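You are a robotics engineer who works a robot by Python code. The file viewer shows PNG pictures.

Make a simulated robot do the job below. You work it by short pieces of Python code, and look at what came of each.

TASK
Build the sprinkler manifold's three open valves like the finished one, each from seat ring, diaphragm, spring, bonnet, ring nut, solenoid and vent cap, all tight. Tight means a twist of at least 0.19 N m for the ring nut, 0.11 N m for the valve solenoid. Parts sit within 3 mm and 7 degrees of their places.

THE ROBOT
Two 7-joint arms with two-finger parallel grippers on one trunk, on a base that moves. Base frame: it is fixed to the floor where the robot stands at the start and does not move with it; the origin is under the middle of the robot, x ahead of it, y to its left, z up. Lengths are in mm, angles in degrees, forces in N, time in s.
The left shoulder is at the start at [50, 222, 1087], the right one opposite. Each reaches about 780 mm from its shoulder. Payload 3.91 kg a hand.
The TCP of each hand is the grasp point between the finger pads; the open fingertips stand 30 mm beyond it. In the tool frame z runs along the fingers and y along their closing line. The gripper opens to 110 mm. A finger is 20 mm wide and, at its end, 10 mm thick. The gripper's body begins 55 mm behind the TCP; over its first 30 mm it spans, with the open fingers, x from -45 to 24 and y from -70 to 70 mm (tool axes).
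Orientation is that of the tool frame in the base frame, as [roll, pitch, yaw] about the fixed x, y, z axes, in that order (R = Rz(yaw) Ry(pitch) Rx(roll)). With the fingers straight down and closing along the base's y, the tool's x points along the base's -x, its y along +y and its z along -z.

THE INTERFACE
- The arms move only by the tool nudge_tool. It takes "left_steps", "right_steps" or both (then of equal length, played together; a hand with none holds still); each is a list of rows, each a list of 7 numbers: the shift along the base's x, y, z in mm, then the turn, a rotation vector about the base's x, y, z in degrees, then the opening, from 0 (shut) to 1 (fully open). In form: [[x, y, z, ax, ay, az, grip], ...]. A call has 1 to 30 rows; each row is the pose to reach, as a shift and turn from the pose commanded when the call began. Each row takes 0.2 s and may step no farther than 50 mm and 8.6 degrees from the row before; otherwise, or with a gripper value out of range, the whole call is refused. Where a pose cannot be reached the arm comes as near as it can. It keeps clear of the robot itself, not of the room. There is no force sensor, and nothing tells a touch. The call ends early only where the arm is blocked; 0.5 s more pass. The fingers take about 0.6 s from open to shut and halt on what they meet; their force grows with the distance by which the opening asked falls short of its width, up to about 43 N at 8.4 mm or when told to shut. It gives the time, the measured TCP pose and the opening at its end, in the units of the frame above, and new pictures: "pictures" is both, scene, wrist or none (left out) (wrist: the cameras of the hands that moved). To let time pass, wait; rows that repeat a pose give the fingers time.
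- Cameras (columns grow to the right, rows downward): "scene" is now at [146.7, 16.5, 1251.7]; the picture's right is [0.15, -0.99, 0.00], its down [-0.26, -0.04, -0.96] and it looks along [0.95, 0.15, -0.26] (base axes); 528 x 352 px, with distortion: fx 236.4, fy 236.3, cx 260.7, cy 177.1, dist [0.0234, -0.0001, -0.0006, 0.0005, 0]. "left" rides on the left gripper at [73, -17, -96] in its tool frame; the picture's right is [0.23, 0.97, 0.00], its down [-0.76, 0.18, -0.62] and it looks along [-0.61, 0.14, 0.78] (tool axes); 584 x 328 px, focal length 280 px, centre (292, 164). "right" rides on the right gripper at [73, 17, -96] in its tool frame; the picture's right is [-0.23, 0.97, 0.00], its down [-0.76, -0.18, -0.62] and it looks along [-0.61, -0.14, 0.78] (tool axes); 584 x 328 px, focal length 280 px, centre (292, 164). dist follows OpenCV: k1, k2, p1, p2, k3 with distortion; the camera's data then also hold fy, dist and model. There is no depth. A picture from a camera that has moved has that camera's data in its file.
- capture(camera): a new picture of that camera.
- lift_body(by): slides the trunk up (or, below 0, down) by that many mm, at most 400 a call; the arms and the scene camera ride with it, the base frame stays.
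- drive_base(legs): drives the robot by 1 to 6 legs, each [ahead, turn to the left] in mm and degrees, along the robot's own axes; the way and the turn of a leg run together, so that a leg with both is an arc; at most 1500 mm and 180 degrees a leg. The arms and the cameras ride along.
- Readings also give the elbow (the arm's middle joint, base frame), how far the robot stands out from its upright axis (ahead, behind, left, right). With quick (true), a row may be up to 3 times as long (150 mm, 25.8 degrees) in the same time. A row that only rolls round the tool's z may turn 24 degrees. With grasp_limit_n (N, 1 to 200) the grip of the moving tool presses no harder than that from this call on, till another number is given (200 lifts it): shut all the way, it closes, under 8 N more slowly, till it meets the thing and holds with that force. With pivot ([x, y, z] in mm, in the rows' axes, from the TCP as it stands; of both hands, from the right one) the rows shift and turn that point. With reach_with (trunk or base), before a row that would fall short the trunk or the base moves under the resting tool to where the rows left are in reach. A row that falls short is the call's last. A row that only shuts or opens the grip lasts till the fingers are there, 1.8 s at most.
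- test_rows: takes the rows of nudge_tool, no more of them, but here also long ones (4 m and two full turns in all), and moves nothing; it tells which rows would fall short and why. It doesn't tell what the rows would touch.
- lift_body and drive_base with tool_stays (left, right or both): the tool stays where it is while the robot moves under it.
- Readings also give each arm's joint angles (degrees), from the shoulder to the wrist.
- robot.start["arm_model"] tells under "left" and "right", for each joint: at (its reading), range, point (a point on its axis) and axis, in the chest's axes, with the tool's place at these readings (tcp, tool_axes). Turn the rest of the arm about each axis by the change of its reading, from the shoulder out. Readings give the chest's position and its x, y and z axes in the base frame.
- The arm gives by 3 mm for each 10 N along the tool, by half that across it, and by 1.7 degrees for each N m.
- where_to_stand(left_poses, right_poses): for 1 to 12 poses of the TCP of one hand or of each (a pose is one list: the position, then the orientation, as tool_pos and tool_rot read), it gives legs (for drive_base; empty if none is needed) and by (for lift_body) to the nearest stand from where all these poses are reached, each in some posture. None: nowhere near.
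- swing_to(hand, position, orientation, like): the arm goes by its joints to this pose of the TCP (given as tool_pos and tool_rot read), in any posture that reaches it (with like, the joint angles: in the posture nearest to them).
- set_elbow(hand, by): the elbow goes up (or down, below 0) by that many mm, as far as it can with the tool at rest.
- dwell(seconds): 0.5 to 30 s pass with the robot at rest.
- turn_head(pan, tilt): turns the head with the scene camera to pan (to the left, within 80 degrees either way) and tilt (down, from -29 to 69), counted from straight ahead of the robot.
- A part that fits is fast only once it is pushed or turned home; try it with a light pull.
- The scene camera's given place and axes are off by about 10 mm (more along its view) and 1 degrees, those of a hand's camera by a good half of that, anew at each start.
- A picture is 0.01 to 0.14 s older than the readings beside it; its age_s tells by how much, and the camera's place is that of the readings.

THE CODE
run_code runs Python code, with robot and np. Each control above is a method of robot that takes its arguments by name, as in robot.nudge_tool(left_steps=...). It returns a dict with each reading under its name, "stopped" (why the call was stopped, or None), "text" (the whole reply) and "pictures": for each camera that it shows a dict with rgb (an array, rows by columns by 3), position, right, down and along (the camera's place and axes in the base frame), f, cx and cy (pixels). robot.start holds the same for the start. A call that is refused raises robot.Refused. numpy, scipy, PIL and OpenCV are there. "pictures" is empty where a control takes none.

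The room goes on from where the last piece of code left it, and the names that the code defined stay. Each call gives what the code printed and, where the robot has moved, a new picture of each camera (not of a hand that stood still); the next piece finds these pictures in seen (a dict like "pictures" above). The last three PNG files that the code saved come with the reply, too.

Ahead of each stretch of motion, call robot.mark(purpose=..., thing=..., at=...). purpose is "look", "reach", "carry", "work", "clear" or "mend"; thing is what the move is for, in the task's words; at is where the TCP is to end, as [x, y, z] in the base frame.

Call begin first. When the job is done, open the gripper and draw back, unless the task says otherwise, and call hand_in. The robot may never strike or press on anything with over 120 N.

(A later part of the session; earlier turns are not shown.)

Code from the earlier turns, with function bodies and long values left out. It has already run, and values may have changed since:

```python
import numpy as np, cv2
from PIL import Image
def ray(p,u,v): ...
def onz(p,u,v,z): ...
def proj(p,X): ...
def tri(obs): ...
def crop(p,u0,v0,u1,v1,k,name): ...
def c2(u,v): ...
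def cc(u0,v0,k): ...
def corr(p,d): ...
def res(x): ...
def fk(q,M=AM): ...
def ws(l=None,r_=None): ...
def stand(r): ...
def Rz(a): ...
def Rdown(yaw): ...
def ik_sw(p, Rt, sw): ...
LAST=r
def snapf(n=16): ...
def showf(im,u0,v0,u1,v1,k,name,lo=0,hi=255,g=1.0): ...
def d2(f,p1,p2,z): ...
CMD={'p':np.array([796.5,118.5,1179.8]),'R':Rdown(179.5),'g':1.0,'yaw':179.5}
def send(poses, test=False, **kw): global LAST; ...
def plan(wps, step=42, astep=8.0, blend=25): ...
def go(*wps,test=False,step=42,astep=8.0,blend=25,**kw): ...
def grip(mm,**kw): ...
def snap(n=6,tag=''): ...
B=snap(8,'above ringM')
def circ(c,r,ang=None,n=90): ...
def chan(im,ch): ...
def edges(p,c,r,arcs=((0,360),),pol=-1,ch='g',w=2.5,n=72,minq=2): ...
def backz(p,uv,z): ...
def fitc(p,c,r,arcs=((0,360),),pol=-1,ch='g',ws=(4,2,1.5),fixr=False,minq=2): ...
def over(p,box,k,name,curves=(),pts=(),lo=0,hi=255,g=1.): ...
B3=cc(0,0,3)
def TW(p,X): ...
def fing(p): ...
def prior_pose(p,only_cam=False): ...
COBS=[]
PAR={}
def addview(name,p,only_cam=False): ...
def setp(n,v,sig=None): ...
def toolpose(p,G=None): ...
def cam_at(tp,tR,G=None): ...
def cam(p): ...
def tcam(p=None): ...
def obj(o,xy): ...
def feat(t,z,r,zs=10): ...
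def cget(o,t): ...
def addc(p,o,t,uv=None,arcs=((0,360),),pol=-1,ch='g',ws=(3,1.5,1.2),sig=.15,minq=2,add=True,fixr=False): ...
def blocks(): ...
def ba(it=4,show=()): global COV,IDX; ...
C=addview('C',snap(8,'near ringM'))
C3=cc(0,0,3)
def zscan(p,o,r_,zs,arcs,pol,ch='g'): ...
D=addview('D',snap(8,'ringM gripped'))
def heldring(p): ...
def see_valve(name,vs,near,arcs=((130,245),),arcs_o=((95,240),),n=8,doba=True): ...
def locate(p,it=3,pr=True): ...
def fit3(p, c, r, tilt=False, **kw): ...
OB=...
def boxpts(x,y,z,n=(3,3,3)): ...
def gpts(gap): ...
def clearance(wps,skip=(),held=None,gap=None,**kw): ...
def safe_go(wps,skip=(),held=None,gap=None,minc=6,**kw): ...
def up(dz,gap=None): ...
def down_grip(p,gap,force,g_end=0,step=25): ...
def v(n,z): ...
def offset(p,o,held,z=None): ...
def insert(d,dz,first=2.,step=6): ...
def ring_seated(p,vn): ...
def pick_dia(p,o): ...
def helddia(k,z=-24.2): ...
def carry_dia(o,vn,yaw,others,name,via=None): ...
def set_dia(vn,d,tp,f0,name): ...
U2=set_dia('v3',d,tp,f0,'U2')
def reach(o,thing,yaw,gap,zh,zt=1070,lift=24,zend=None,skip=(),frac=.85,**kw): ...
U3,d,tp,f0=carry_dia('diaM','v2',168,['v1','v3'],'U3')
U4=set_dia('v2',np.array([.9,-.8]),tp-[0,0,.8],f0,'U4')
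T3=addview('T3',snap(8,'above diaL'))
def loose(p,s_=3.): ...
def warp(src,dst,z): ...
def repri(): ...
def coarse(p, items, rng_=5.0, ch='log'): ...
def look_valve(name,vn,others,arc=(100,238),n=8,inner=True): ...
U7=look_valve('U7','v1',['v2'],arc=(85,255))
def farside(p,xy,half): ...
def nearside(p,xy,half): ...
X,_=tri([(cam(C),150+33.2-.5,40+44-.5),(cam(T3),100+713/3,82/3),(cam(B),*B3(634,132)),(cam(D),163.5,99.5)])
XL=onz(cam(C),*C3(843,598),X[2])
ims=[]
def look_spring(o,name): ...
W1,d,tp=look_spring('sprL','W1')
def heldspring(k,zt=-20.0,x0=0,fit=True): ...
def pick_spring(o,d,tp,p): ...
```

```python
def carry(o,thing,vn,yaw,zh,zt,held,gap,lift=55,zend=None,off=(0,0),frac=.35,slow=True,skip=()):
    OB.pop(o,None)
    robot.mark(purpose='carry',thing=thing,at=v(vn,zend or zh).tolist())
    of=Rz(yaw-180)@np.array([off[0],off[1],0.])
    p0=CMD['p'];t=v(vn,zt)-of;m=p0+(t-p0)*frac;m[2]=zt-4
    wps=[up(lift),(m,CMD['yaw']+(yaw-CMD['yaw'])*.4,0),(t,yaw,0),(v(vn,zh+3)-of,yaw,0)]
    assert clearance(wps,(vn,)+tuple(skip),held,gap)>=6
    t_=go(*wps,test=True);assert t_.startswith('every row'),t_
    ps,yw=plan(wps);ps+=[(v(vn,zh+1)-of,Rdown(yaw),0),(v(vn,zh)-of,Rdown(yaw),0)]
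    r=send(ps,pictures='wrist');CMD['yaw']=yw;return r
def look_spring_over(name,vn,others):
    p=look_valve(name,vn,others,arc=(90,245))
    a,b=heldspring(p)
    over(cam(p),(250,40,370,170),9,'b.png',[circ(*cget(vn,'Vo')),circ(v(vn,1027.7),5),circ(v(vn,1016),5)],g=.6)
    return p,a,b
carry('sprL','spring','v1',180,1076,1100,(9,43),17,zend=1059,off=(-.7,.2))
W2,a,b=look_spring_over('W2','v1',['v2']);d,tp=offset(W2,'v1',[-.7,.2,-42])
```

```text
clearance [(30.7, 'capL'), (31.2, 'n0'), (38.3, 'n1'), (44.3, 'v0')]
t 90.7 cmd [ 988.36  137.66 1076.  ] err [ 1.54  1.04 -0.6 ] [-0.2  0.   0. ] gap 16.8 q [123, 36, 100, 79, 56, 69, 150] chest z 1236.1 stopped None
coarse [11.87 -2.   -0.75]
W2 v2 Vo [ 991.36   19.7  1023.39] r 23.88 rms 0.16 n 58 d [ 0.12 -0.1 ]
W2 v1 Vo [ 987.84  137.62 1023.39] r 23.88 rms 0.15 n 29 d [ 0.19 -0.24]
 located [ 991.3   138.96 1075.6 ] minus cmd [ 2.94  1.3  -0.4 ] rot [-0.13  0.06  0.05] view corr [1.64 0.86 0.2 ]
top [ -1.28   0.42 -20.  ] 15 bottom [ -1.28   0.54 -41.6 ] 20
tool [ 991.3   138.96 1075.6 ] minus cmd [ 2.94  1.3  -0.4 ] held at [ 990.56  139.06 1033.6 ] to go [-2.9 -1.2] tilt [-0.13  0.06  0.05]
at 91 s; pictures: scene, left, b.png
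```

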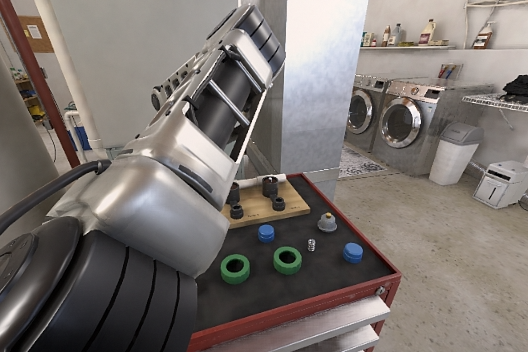

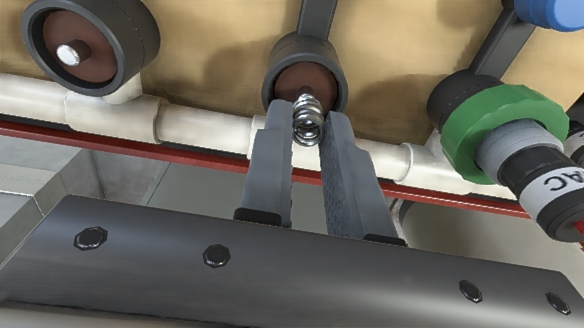

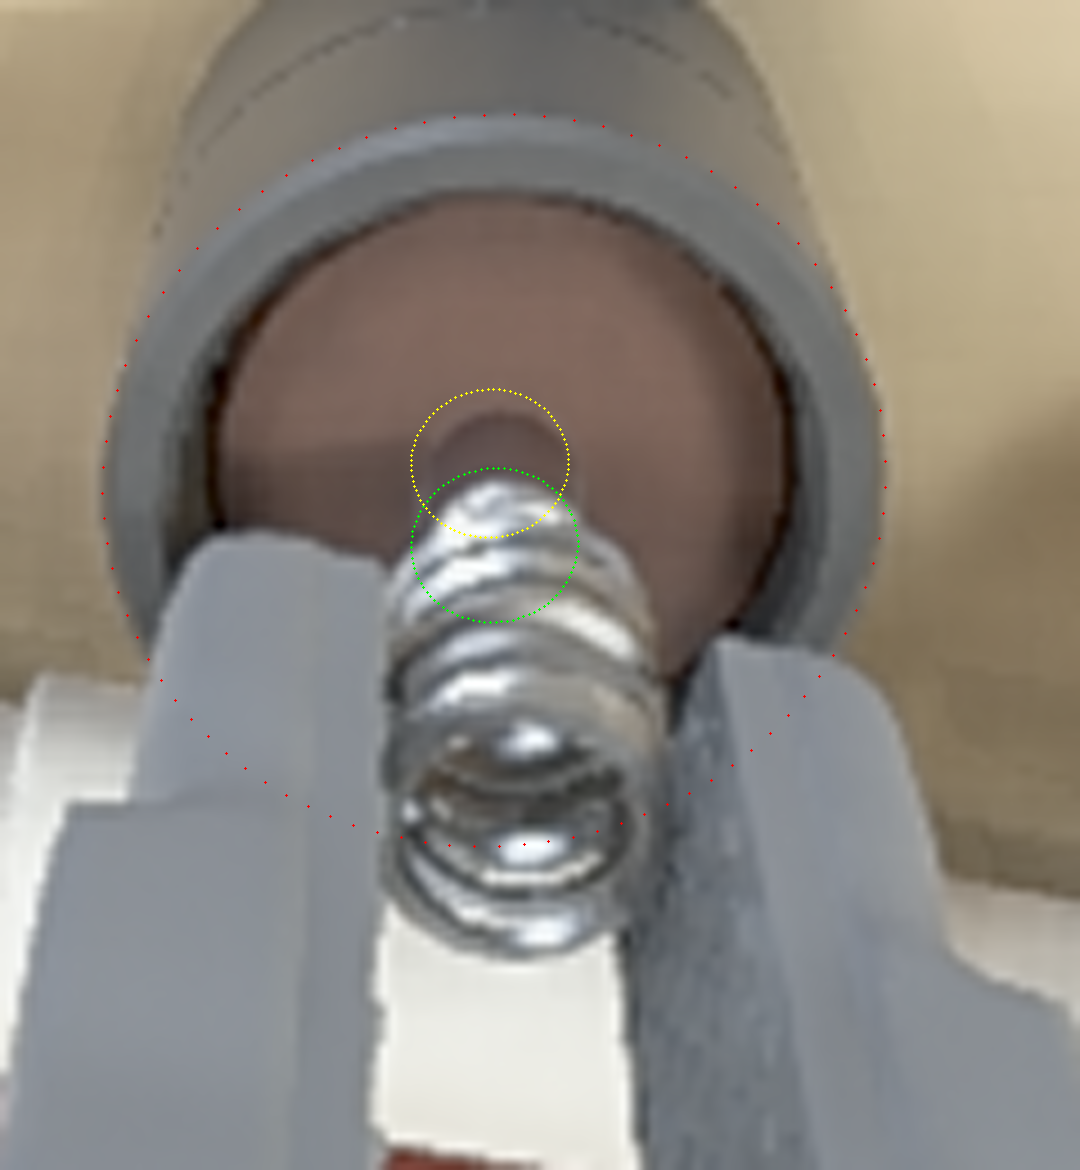

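```python
def set_spring(vn,d,tp,p0,name,zend=1059.3):
    a0_,b0=heldspring(p0)
    e=tp[2]-CMD['p'][2]
    insert(d*.9,zend-(CMD['p'][2]+.5*e),first=1.5,step=4.5)
    k=snap(5,'spring on '+vn);a,b=heldspring(k);over(k,(250,40,370,170),7,'a.png',g=.6)
    if np.linalg.norm(a['c']-a0_['c'])<.6:
        robot.mark(purpose='clear',thing='spring',at=CMD['p'].tolist())
        grip(30,pictures='wrist');p=look_valve(name,vn,[],arc=(110,235),n=6)
        over(cam(p),(250,40,370,170),7,'b.png',[circ(*cget(vn,'Vo')),circ(v(vn,1038.5),8.1),circ(v(vn,1017),8.1)],g=.6)
        OB[vn][3]=1040
        return p
W3=set_spring('v1',d+[.6,.4],tp,W2,'W3')
```

```text
top [ -1.28   0.42 -20.  ] 15 bottom [ -1.28   0.54 -41.6 ] 20
t 92.1 cmd [ 986.29  136.94 1059.5 ] err [-0.19  0.26  0.3 ] [-0.2  0.   0. ] gap 16.6 q [122, 36, 102, 80, 57, 67, 149] chest z 1236.1 stopped None
top [ -0.74   0.46 -20.  ] 14 bottom [  0.95   0.2  -41.6 ] 17
t 92.6 cmd [ 986.29  136.94 1059.5 ] err [-0.19  0.16  0.3 ] [-0.2  0.   0. ] gap 30.4 q [122, 36, 102, 80, 57, 67, 149] chest z 1236.1 stopped None
coarse [12.75 -2.75 -1.25]
W3 v1 Vo [ 987.89  137.85 1023.39] r 23.88 rms 0.07 n 24 d [ 0.24 -0.01]
 located [ 988.26  137.74 1060.29] minus cmd [1.97 0.8  0.79] rot [-0.17  0.09 -0.08] view corr [2.31 1.11 0.65]
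at 93 s; pictures: scene, left, a.png, b.png
```

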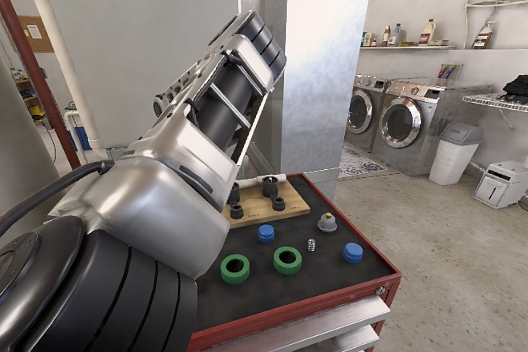

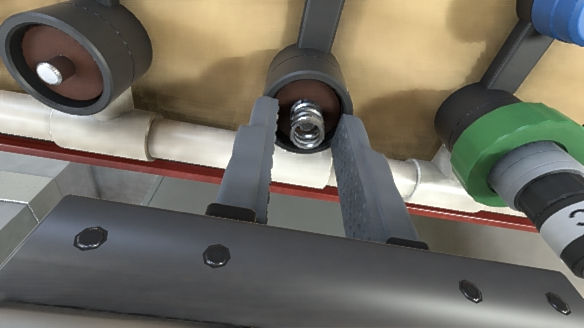

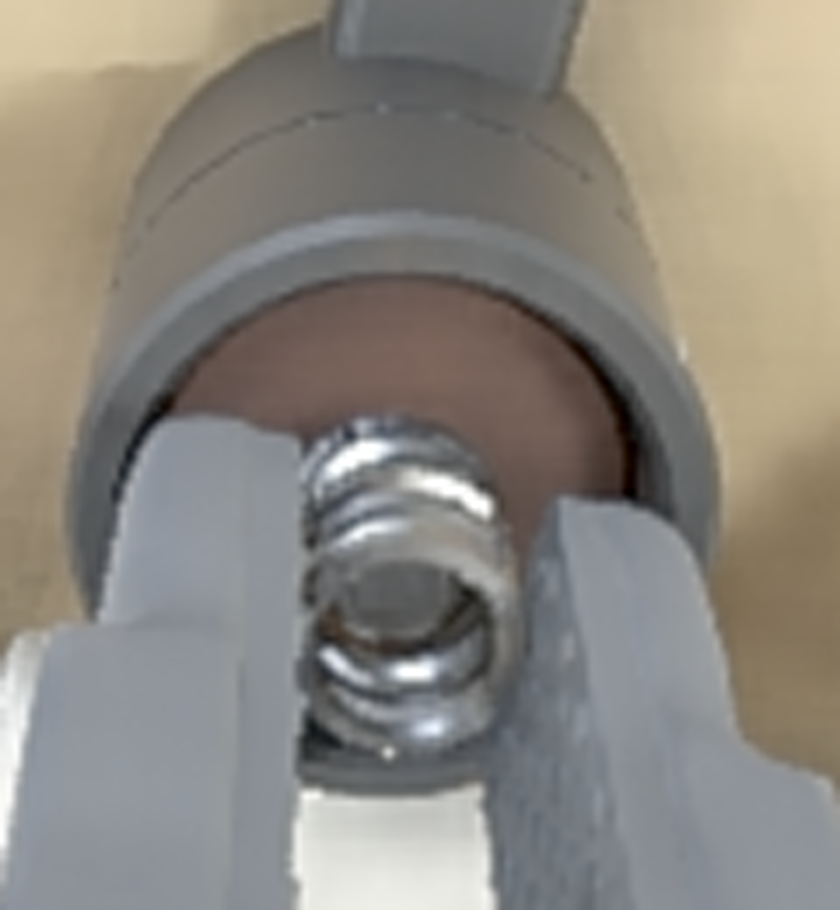

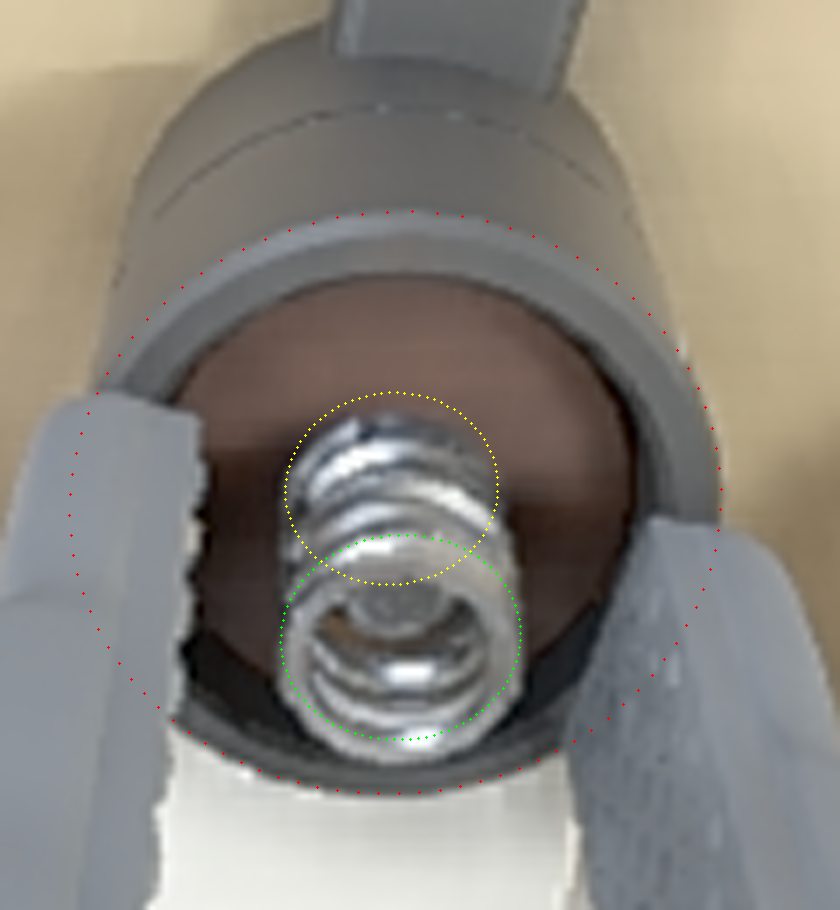

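```python
def pinuv(p,vn,z=1027.7):
    q=cam(p);f=fitc(q,v(vn,z),4.9,ws=(4,2,1.5));return (q,*f['uv'])
print('v2 pin',tri([pinuv(U7,'v2'),pinuv(W2,'v2'),pinuv(U4,'v2')]),v('v2',0))
print('v3 pin',tri([pinuv(U3,'v3'),pinuv(U2,'v3')]),v('v3',0))
reach('sprM','spring',180,30,1022,zt=1080,lift=30,zend=999.5,skip=('v1',),frac=.8)
W4,d,tp=look_spring('sprM','W4')
```

```text
v2 pin (array([ 991.81,   18.9 , 1028.35]), [0.2, 0.3, 0.5]) [991.24  19.8    0.  ]
v3 pin (array([ 994.05,  -98.11, 1029.2 ]), [0.0, 0.0]) [994.84 -98.11   0.  ]
clearance [(20.7, 'nutM'), (24.0, 'bonM'), (35.9, 'v0'), (49.7, 'n1')]
t 94.7 cmd [ 784.79  113.28 1022.  ] err [-2.99  1.22  3.1 ] [-0.2  0.   0. ] gap 30.4 q [131, 12, 110, 132, 73, 44, 126] chest z 1235.6 stopped None
coarse [10.73 -0.5   0.  ]
W4 sprM spt [784.73 113.62 979.61] r 8.12 rms 0.23 n 34 d [-0.06  0.33]
W4 sprM spb [785.07 113.28 958.01] r 8.07 rms 0.27 n 25 d [ 0.28 -0.01]
 located [ 782.03  114.34 1024.88] minus cmd [-2.75  1.06  2.88] rot [-0.13  0.11 -0.04] view corr [ 0.18 -0.33  0.57]
tool [ 782.03  114.34 1024.88] minus cmd [-2.75  1.06  2.88] held at [781.99 114.48 999.88] to go [ 2.8 -1.2] tilt [-0.13  0.11 -0.04]
at 95 s; pictures: scene, left, a.png
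```

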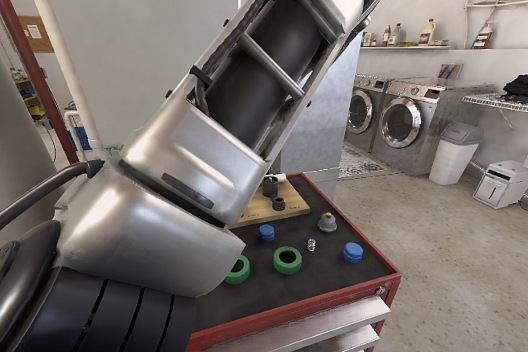

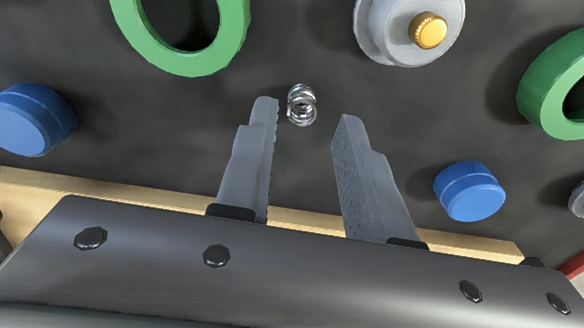

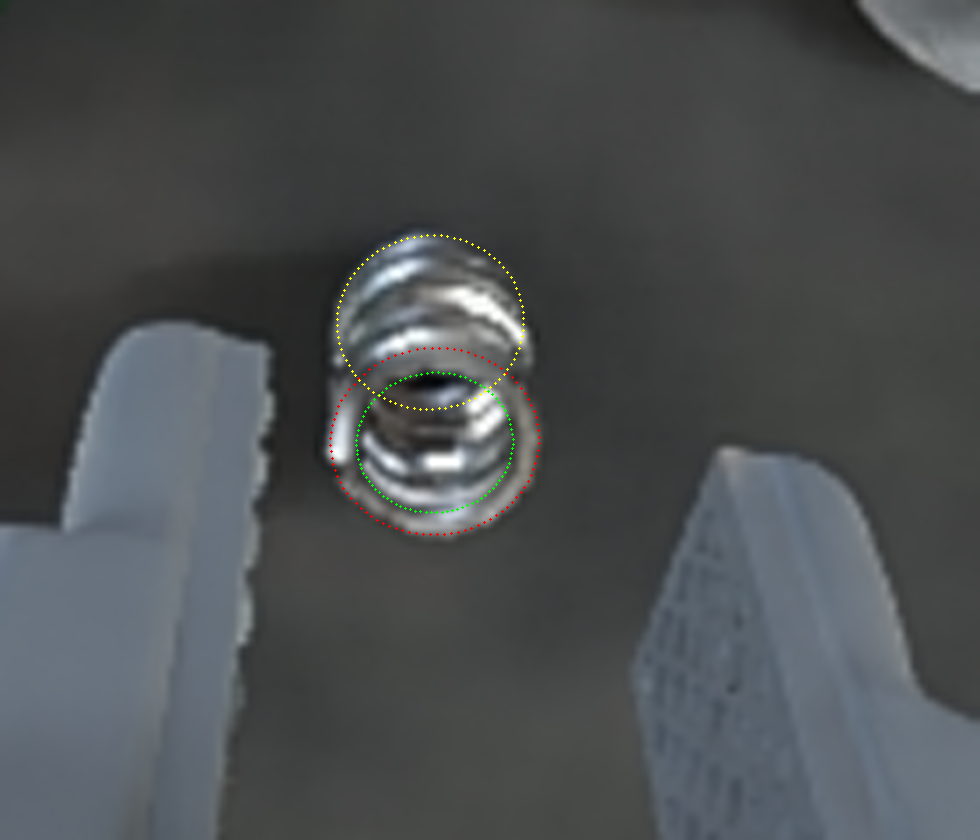

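```python
K8=pick_spring('sprM',d,tp,W4)
a,b=heldspring(K8);assert 14<LAST['left_finger_gap']<19 and abs(a['c'][0])<3
hx=(a['c'][0]+b['c'][0])/2
carry('sprM','spring','v2',168,1077,1102,(9,43),17,lift=60,zend=1060,off=(hx,.2))
W5,a,b=look_spring_over('W5','v2',['v1','v3']);d,tp=offset(W5,'v2',[hx,.2,-42])
over(cam(W5),(430,20,584,160),7,'c.png',[circ(*cget('v1','Vo')),circ(v('v1',1039.3),8.1),circ(v('v1',1017.8),8.1)],g=.6)
```

```text
t 96.6 cmd [786.85 112.49 999.5 ] err [-1.05  2.61  1.  ] [-0.1 -0.   0. ] gap 15.8 q [129, 16, 114, 131, 77, 41, 123] chest z 1235.6 stopped None
top [ -1.55   0.15 -20.  ] 18 bottom [ -0.7   -0.62 -41.6 ] 20
top [ -1.55   0.15 -20.  ] 18 bottom [ -0.7   -0.62 -41.6 ] 20
clearance [(23.2, 'nutM'), (26.1, 'bonM'), (53.3, 'n2'), (68.9, 'v1')]
t 99.3 cmd [ 992.3    19.37 1077.  ] err [ 0.2   0.83 -0.5 ] [-0.04 -0.2   0.  ] gap 15.9 q [117, 28, 108, 71, 56, 71, 154] chest z 1236.0 stopped None
coarse [11.72 -2.5  -1.  ]
W5 v1 Vo [ 988.11  137.52 1023.39] r 23.88 rms 0.19 n 64 d [ 0.45 -0.34]
W5 v3 Vo [ 995.    -97.85 1023.39] r 23.88 rms 0.14 n 69 d [0.17 0.26]
W5 v2 Vo [ 991.23   19.72 1023.39] r 23.88 rms 0.10 n 25 d [-0.01 -0.08]
 located [ 995.18   21.15 1077.12] minus cmd [2.88 1.79 0.12] rot [-0.07 -0.1  -0.  ] view corr [2.01 1.15 0.38]
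top [ -1.7    0.14 -20.  ] 12 bottom [ -0.47   1.64 -41.6 ] 22
tool [ 995.18   21.15 1077.12] minus cmd [2.88 1.79 0.12] held at [ 994.19   21.53 1035.12] to go [-2.95 -1.73] tilt [-0.07 -0.1  -0.  ]
at 99 s; pictures: scene, left, a.png, b.png, c.png
```

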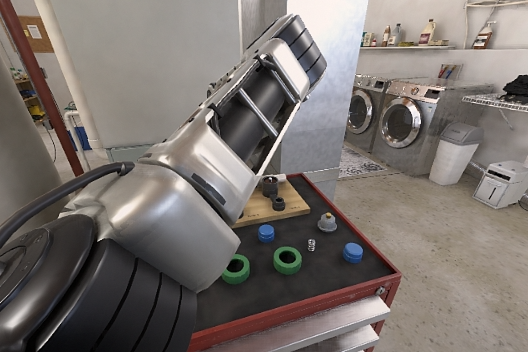

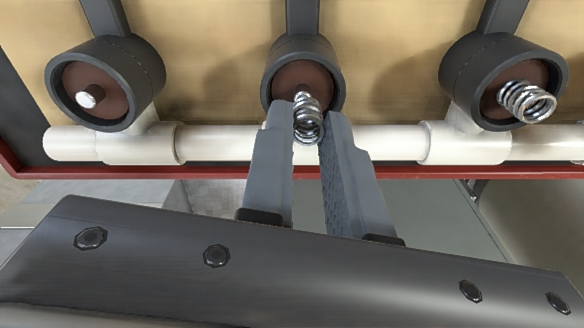

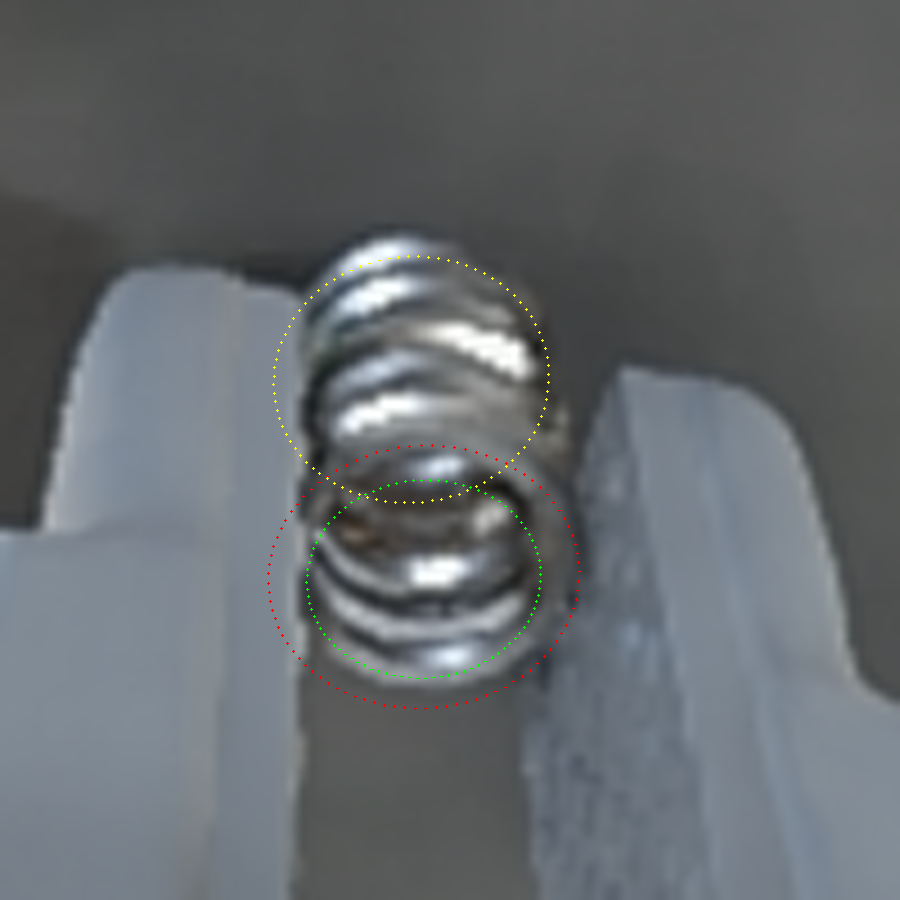

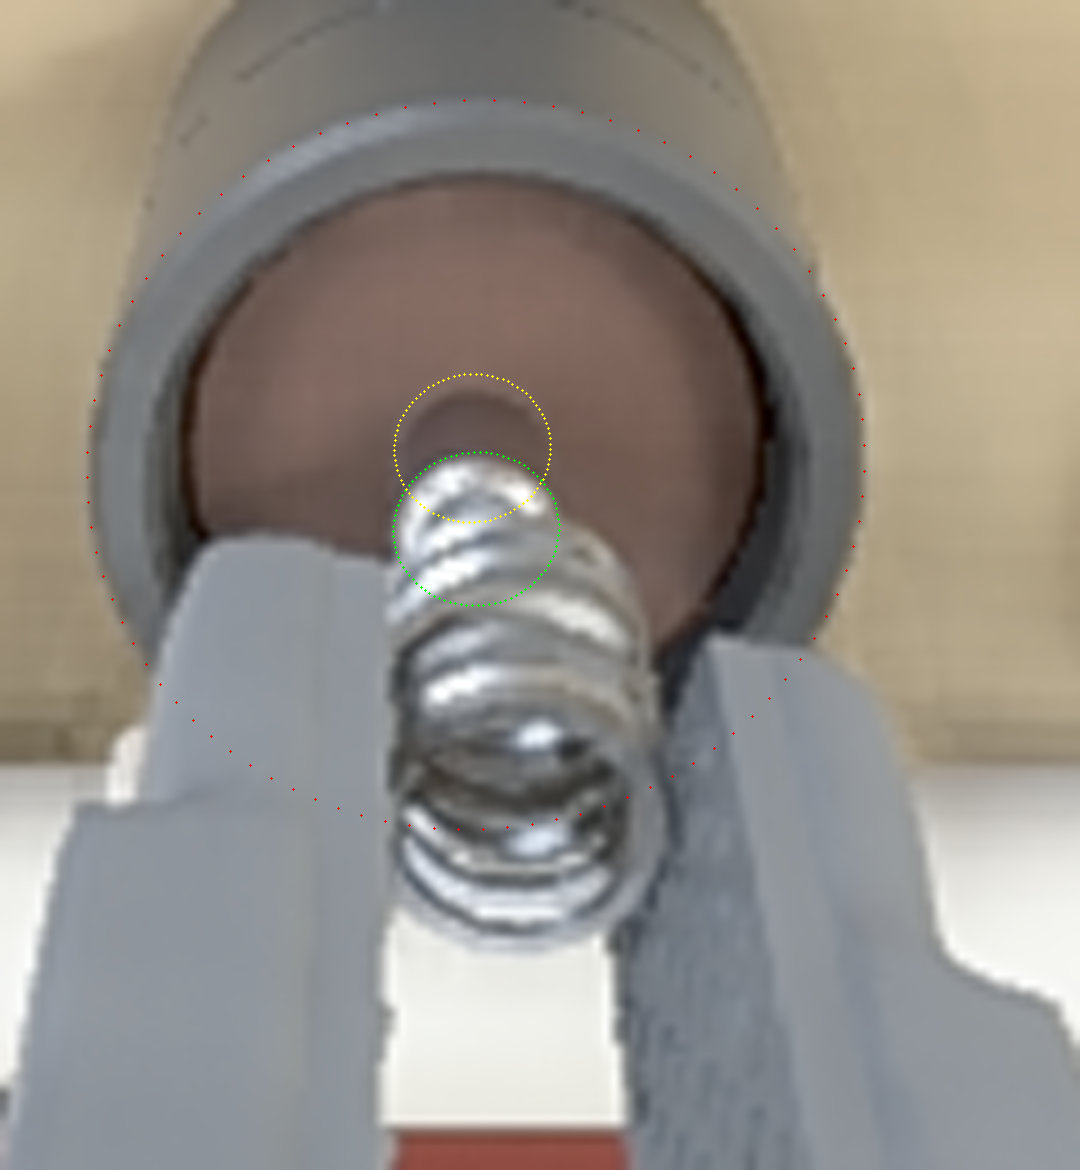

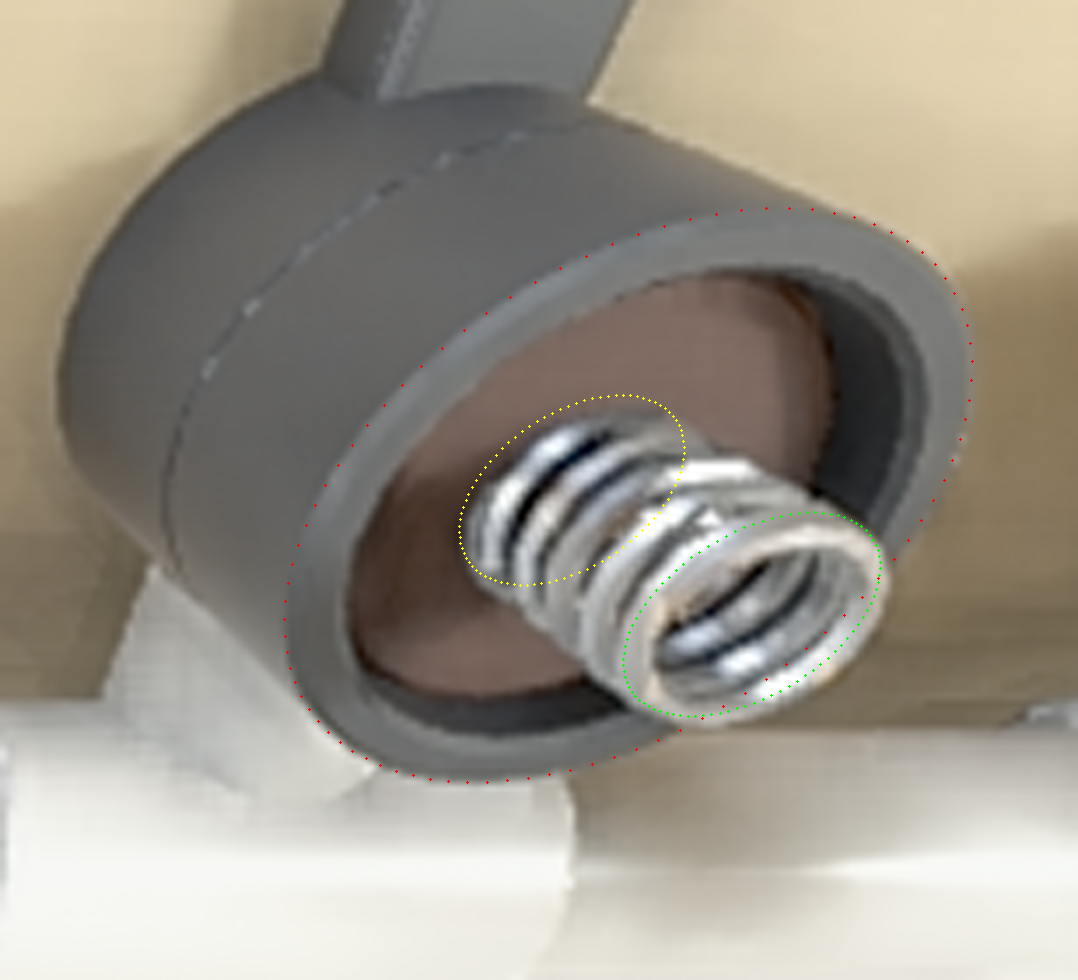

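```python
def shift_manifold(dx,dy):
    for o in ('v1','v2','v3'): PAR[o+'.x']+=dx;PAR[o+'.y']+=dy
    for o in ('v0','v0n','v1','v2','v3','n0','n1','n2','n3'): OB[o][0]+=dx;OB[o][1]+=dy
COBS_OLD=list(COBS);PAR_OLD=dict(PAR)
dd=d+[.5,-.7];print(dd)
shift_manifold(-1.9,-1.35)
W6=set_spring('v2',dd,tp,W5,'W6',zend=1060.3)
```

```text
[-2.45 -2.43]
top [ -1.7    0.14 -20.  ] 12 bottom [ -0.47   1.64 -41.6 ] 22
t 100.6 cmd [ 990.09   17.18 1060.24] err [0.81 0.02 1.26] [ 0.06 -0.22  0.  ] gap 15.9 q [116, 28, 110, 72, 55, 69, 155] chest z 1235.6 stopped None
top [ -1.14   0.02 -20.  ] 18 bottom [  0.93   0.72 -41.6 ] 21
t 101.2 cmd [ 990.09   17.18 1060.24] err [ 0.71 -0.88 -0.84] [-0.04 -0.2   0.  ] gap 30.0 q [116, 28, 110, 72, 55, 69, 155] chest z 1235.6 stopped None
coarse [12.42 -0.25  0.  ]
W6 v2 Vo [ 989.62   18.54 1023.39] r 23.88 rms 0.09 n 24 d [0.28 0.09]
 located [ 990.77   16.59 1059.43] minus cmd [ 0.69 -0.59 -0.81] rot [-0.   -0.12 -0.02] view corr [ 0.07 -0.06 -0.29]
at 101 s; pictures: scene, left, a.png, b.png
```

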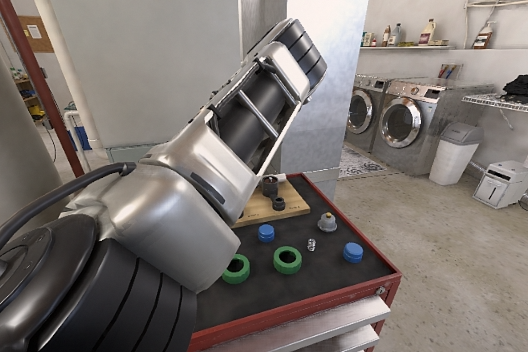

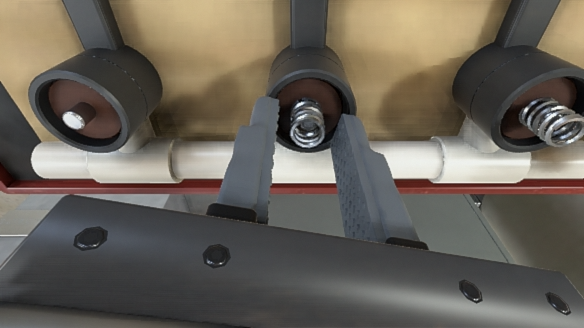

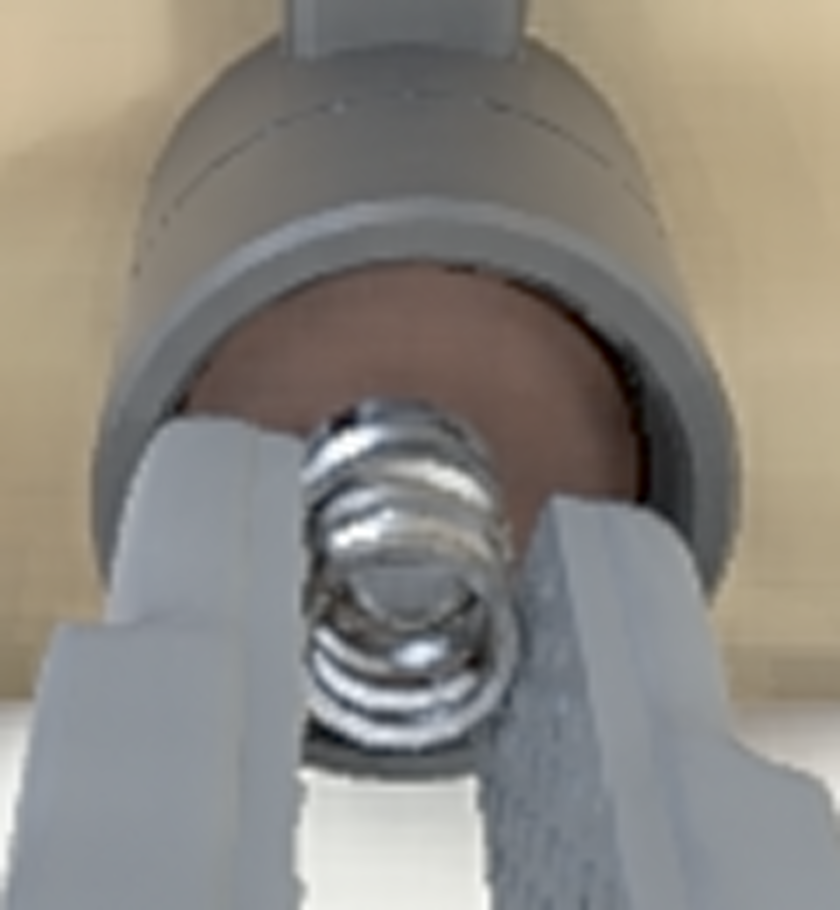

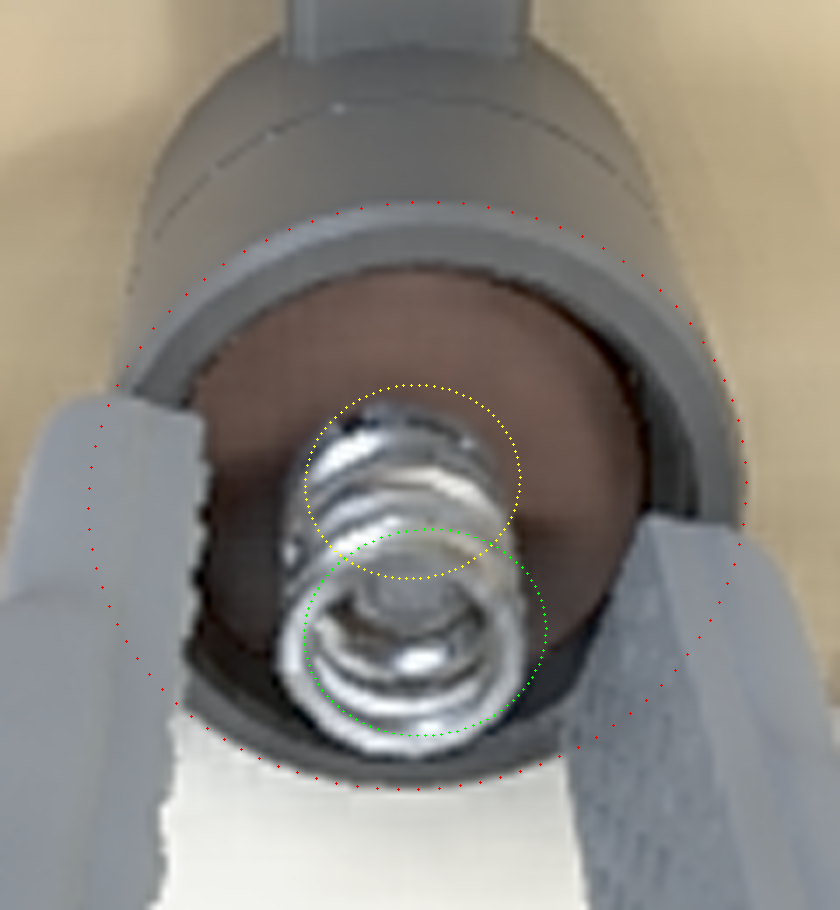

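```python
reach('sprR','spring',154,30,1022,zt=1080,lift=30,zend=999.5,skip=('v2',),frac=.8)
W7,d,tp=look_spring('sprR','W7')
print(v('sprR',0))
```

```text
clearance [(21.8, 'nutR'), (42.9, 'capR'), (52.2, 'n2'), (54.0, 'bonR')]
t 103.4 cmd [ 766.  -131.5 1022. ] err [-1.9 -1.   0.2] [ 0.09 -0.04  0.1 ] gap 30.0 q [118, -15, 127, 107, 68, 57, 154] chest z 1235.7 stopped None
coarse [11.99  3.25  2.  ]
W7 sprR spt [ 769.53 -129.68  979.61] r 8.12 rms 0.15 n 34 d [ 0.28 -0.18]
W7 sprR spb [ 769.49 -129.78  958.01] r 8.07 rms 0.15 n 27 d [ 0.24 -0.28]
 located [ 763.62 -131.83 1021.78] minus cmd [-2.38 -0.33 -0.22] rot [0.13 0.03 0.06] view corr [-0.18  0.21 -0.13]
tool [ 763.62 -131.83 1021.78] minus cmd [-2.38 -0.33 -0.22] held at [ 763.69 -131.59  996.78] to go [5.56 2.09] tilt [0.13 0.03 0.06]
[ 769.25 -129.5     0.  ]
at 103 s; pictures: scene, left, a.png
```

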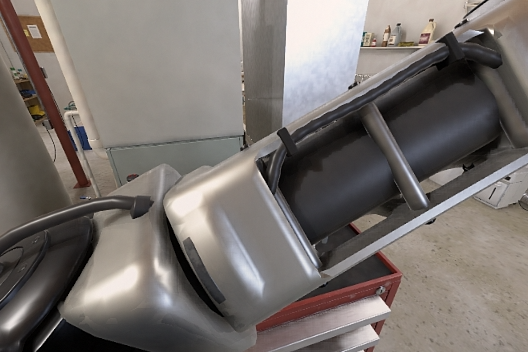

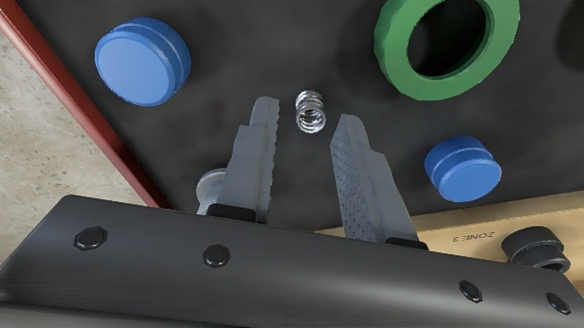

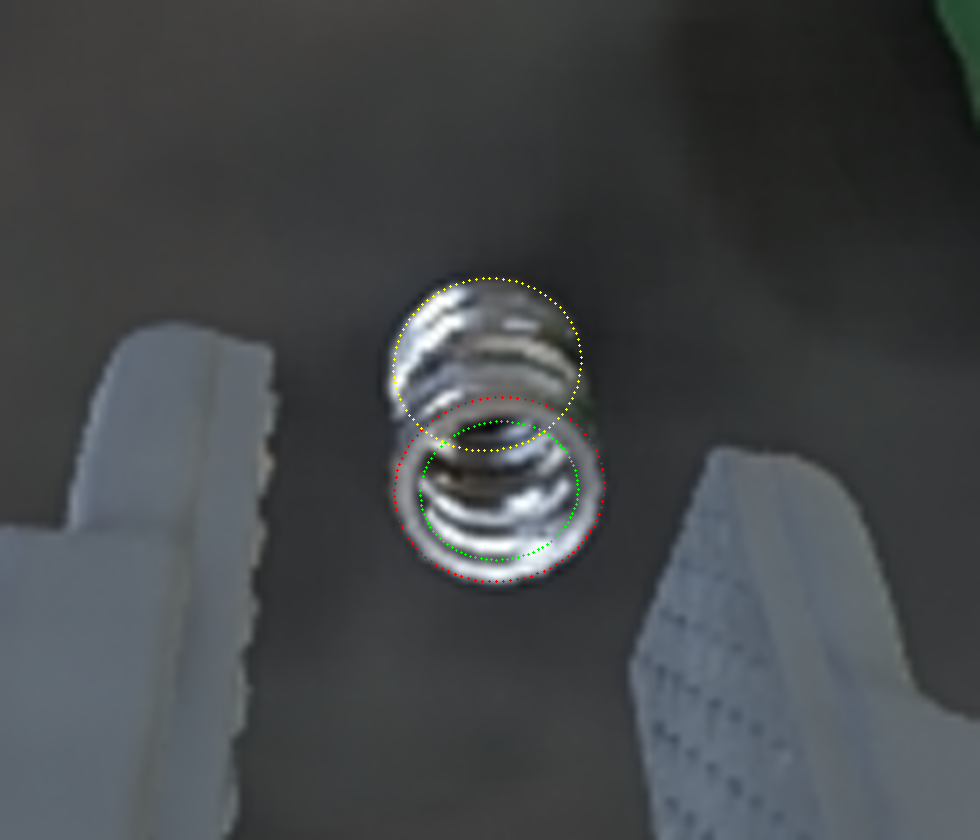

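```python
K9=pick_spring('sprR',d,tp,W7)
a,b=heldspring(K9);assert 14<LAST['left_finger_gap']<19 and abs(a['c'][0])<3
hx=(a['c'][0]+b['c'][0])/2
carry('sprR','spring','v3',156,1077,1102,(9,43),17,lift=60,zend=1060,off=(hx+.5,.2))
W8,a,b=look_spring_over('W8','v3',['v2']);d,tp=offset(W8,'v3',[hx,.2,-42])
over(cam(W8),(430,0,584,130),7,'c.png',[circ(*cget('v2','Vo')),circ(v('v2',1039.3),8.1),circ(v('v2',1017.8),8.1)],g=.6)
```

```text
t 105.1 cmd [ 771.04 -129.25  999.5 ] err [ 0.56 -1.45  1.3 ] [0.13 0.05 0.1 ] gap 16.4 q [116, -12, 129, 105, 70, 54, 152] chest z 1237.4 stopped None
top [ -1.95  -0.25 -20.  ] 1 bottom [  0.54  -0.48 -41.6 ] 15
top [ -1.95  -0.25 -20.  ] 1 bottom [  0.54  -0.48 -41.6 ] 15
clearance [(23.5, 'nutR'), (47.5, 'capR'), (51.2, 'bonR'), (52.4, 'n3')]
t 107.6 cmd [ 993.04  -99.73 1077.  ] err [ 1.76 -0.27 -0.9 ] [-0.27  0.12 -0.  ] gap 16.4 q [109, 26, 114, 51, 56, 78, 163] chest z 1237.5 stopped None
coarse [ 9.59 -0.25 -0.5 ]
W8 v2 Vo [ 989.85   18.5  1023.39] r 23.88 rms 0.13 n 46 d [0.51 0.06]
W8 v3 Vo [ 992.7   -99.65 1023.39] r 23.88 rms 0.08 n 30 d [-0.24 -0.18]
 located [ 995.39  -99.54 1075.55] minus cmd [ 2.34  0.19 -1.45] rot [-0.27  0.15 -0.01] view corr [ 0.21  0.85 -0.56]
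top [ -2.09   0.25 -20.  ] 5 bottom [  0.69   0.61 -41.6 ] 20
tool [ 995.39  -99.54 1075.55] minus cmd [ 2.34  0.19 -1.45] held at [ 994.71  -99.27 1033.55] to go [-1.77 -0.19] tilt [-0.27  0.15 -0.01]
at 108 s; pictures: scene, left, a.png, b.png, c.png
```

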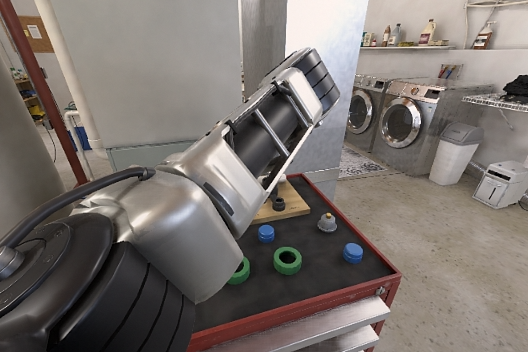

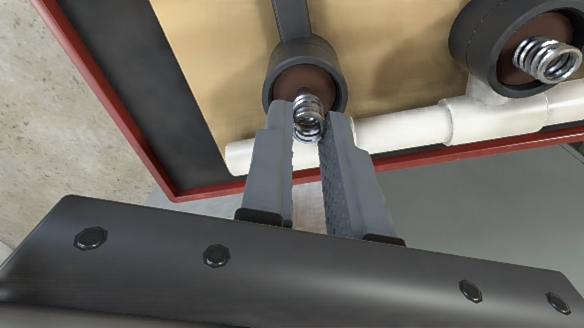

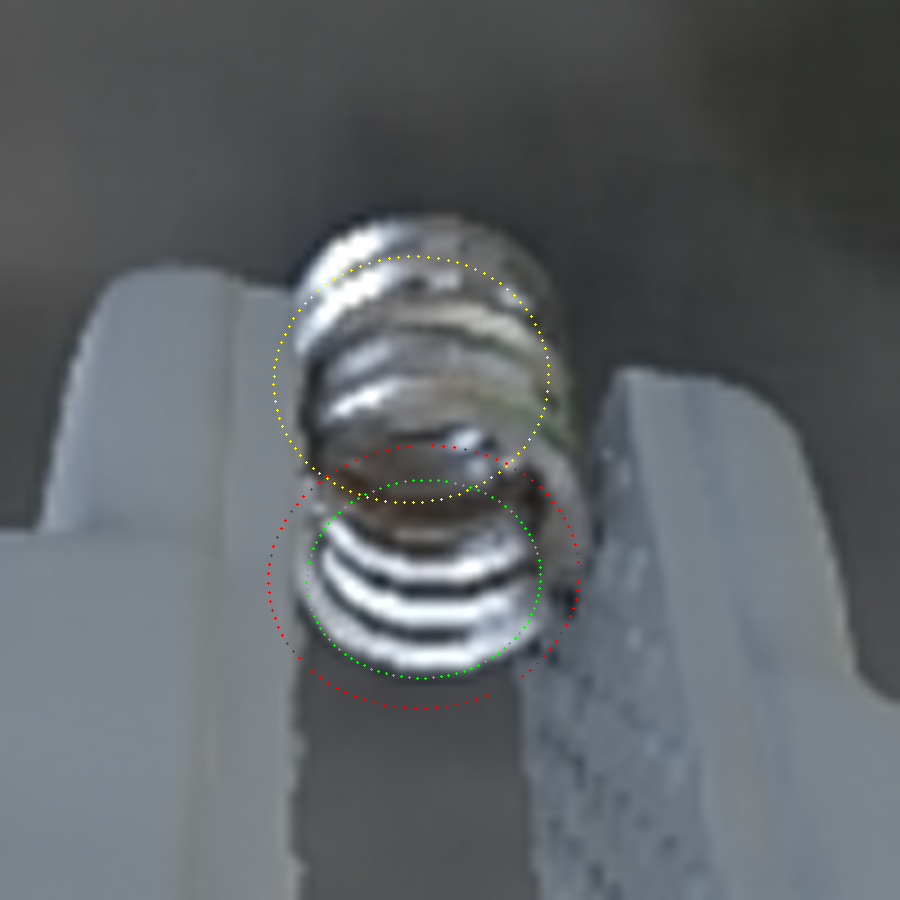

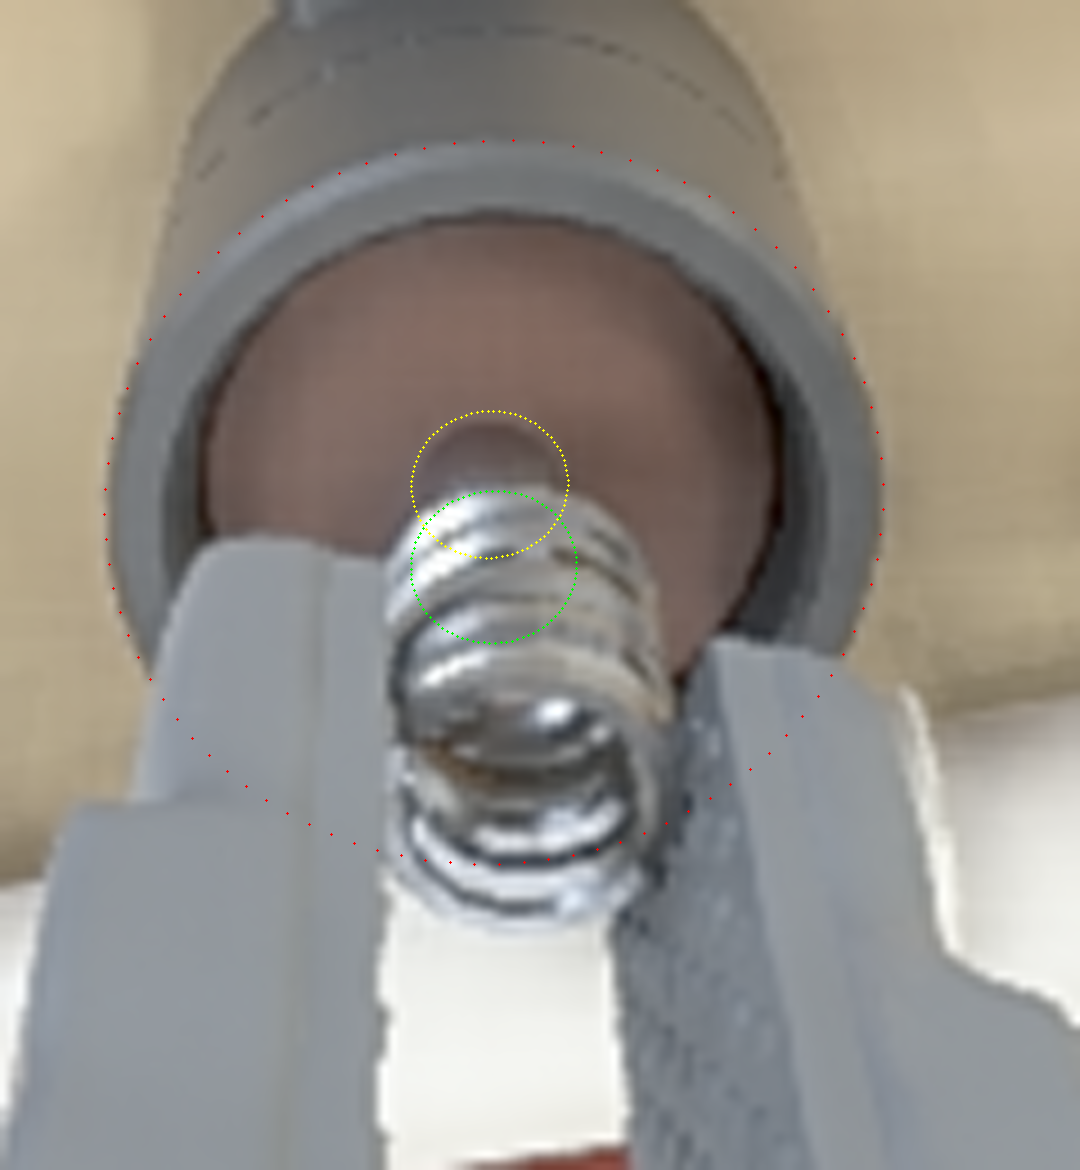

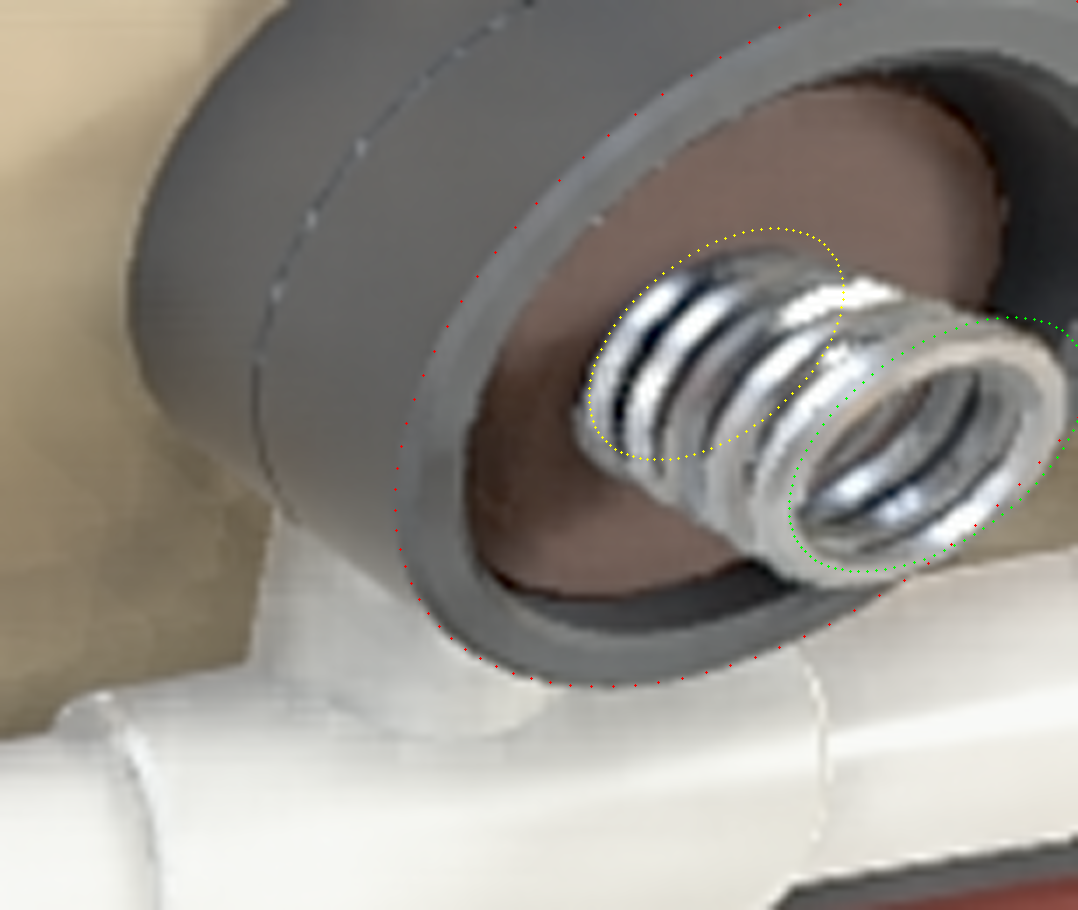

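```python
a,b=heldspring(K9,x0=-2.4);a,b=heldspring(W8,x0=-2.4)
d,tp=offset(W8,'v3',[-2.1,.2,-42])
_hs=heldspring
heldspring=lambda k,zt=-20.,x0=-2.2:_hs(k,zt,x0)
W9=set_spring('v3',d+[-.3,0],tp,W8,'W9',zend=1060.8)
heldspring=_hs
```

```text
top [ -2.61   0.12 -20.  ] 18 bottom [ -2.62   0.17 -41.6 ] 25
top [ -4.17   1.38 -20.  ] 16 bottom [ -2.58   0.22 -41.6 ] 25
tool [ 995.39  -99.54 1075.55] minus cmd [ 2.34  0.19 -1.45] held at [ 993.44  -98.7  1033.55] to go [-0.5  -0.76] tilt [-0.27  0.15 -0.01]
top [ -2.85   0.13 -20.  ] 10 bottom [ -2.58   0.23 -41.6 ] 25
t 109.1 cmd [ 992.32 -100.42 1061.53] err [ 1.18  0.12 -0.83] [-0.31  0.03 -0.  ] gap 15.7 q [108, 25, 115, 52, 56, 76, 162] chest z 1237.5 stopped None
top [ -2.24  -0.1  -20.  ] 18 bottom [ -0.73  -0.29 -41.6 ] 23
at 109 s; pictures: scene, left, a.png
```

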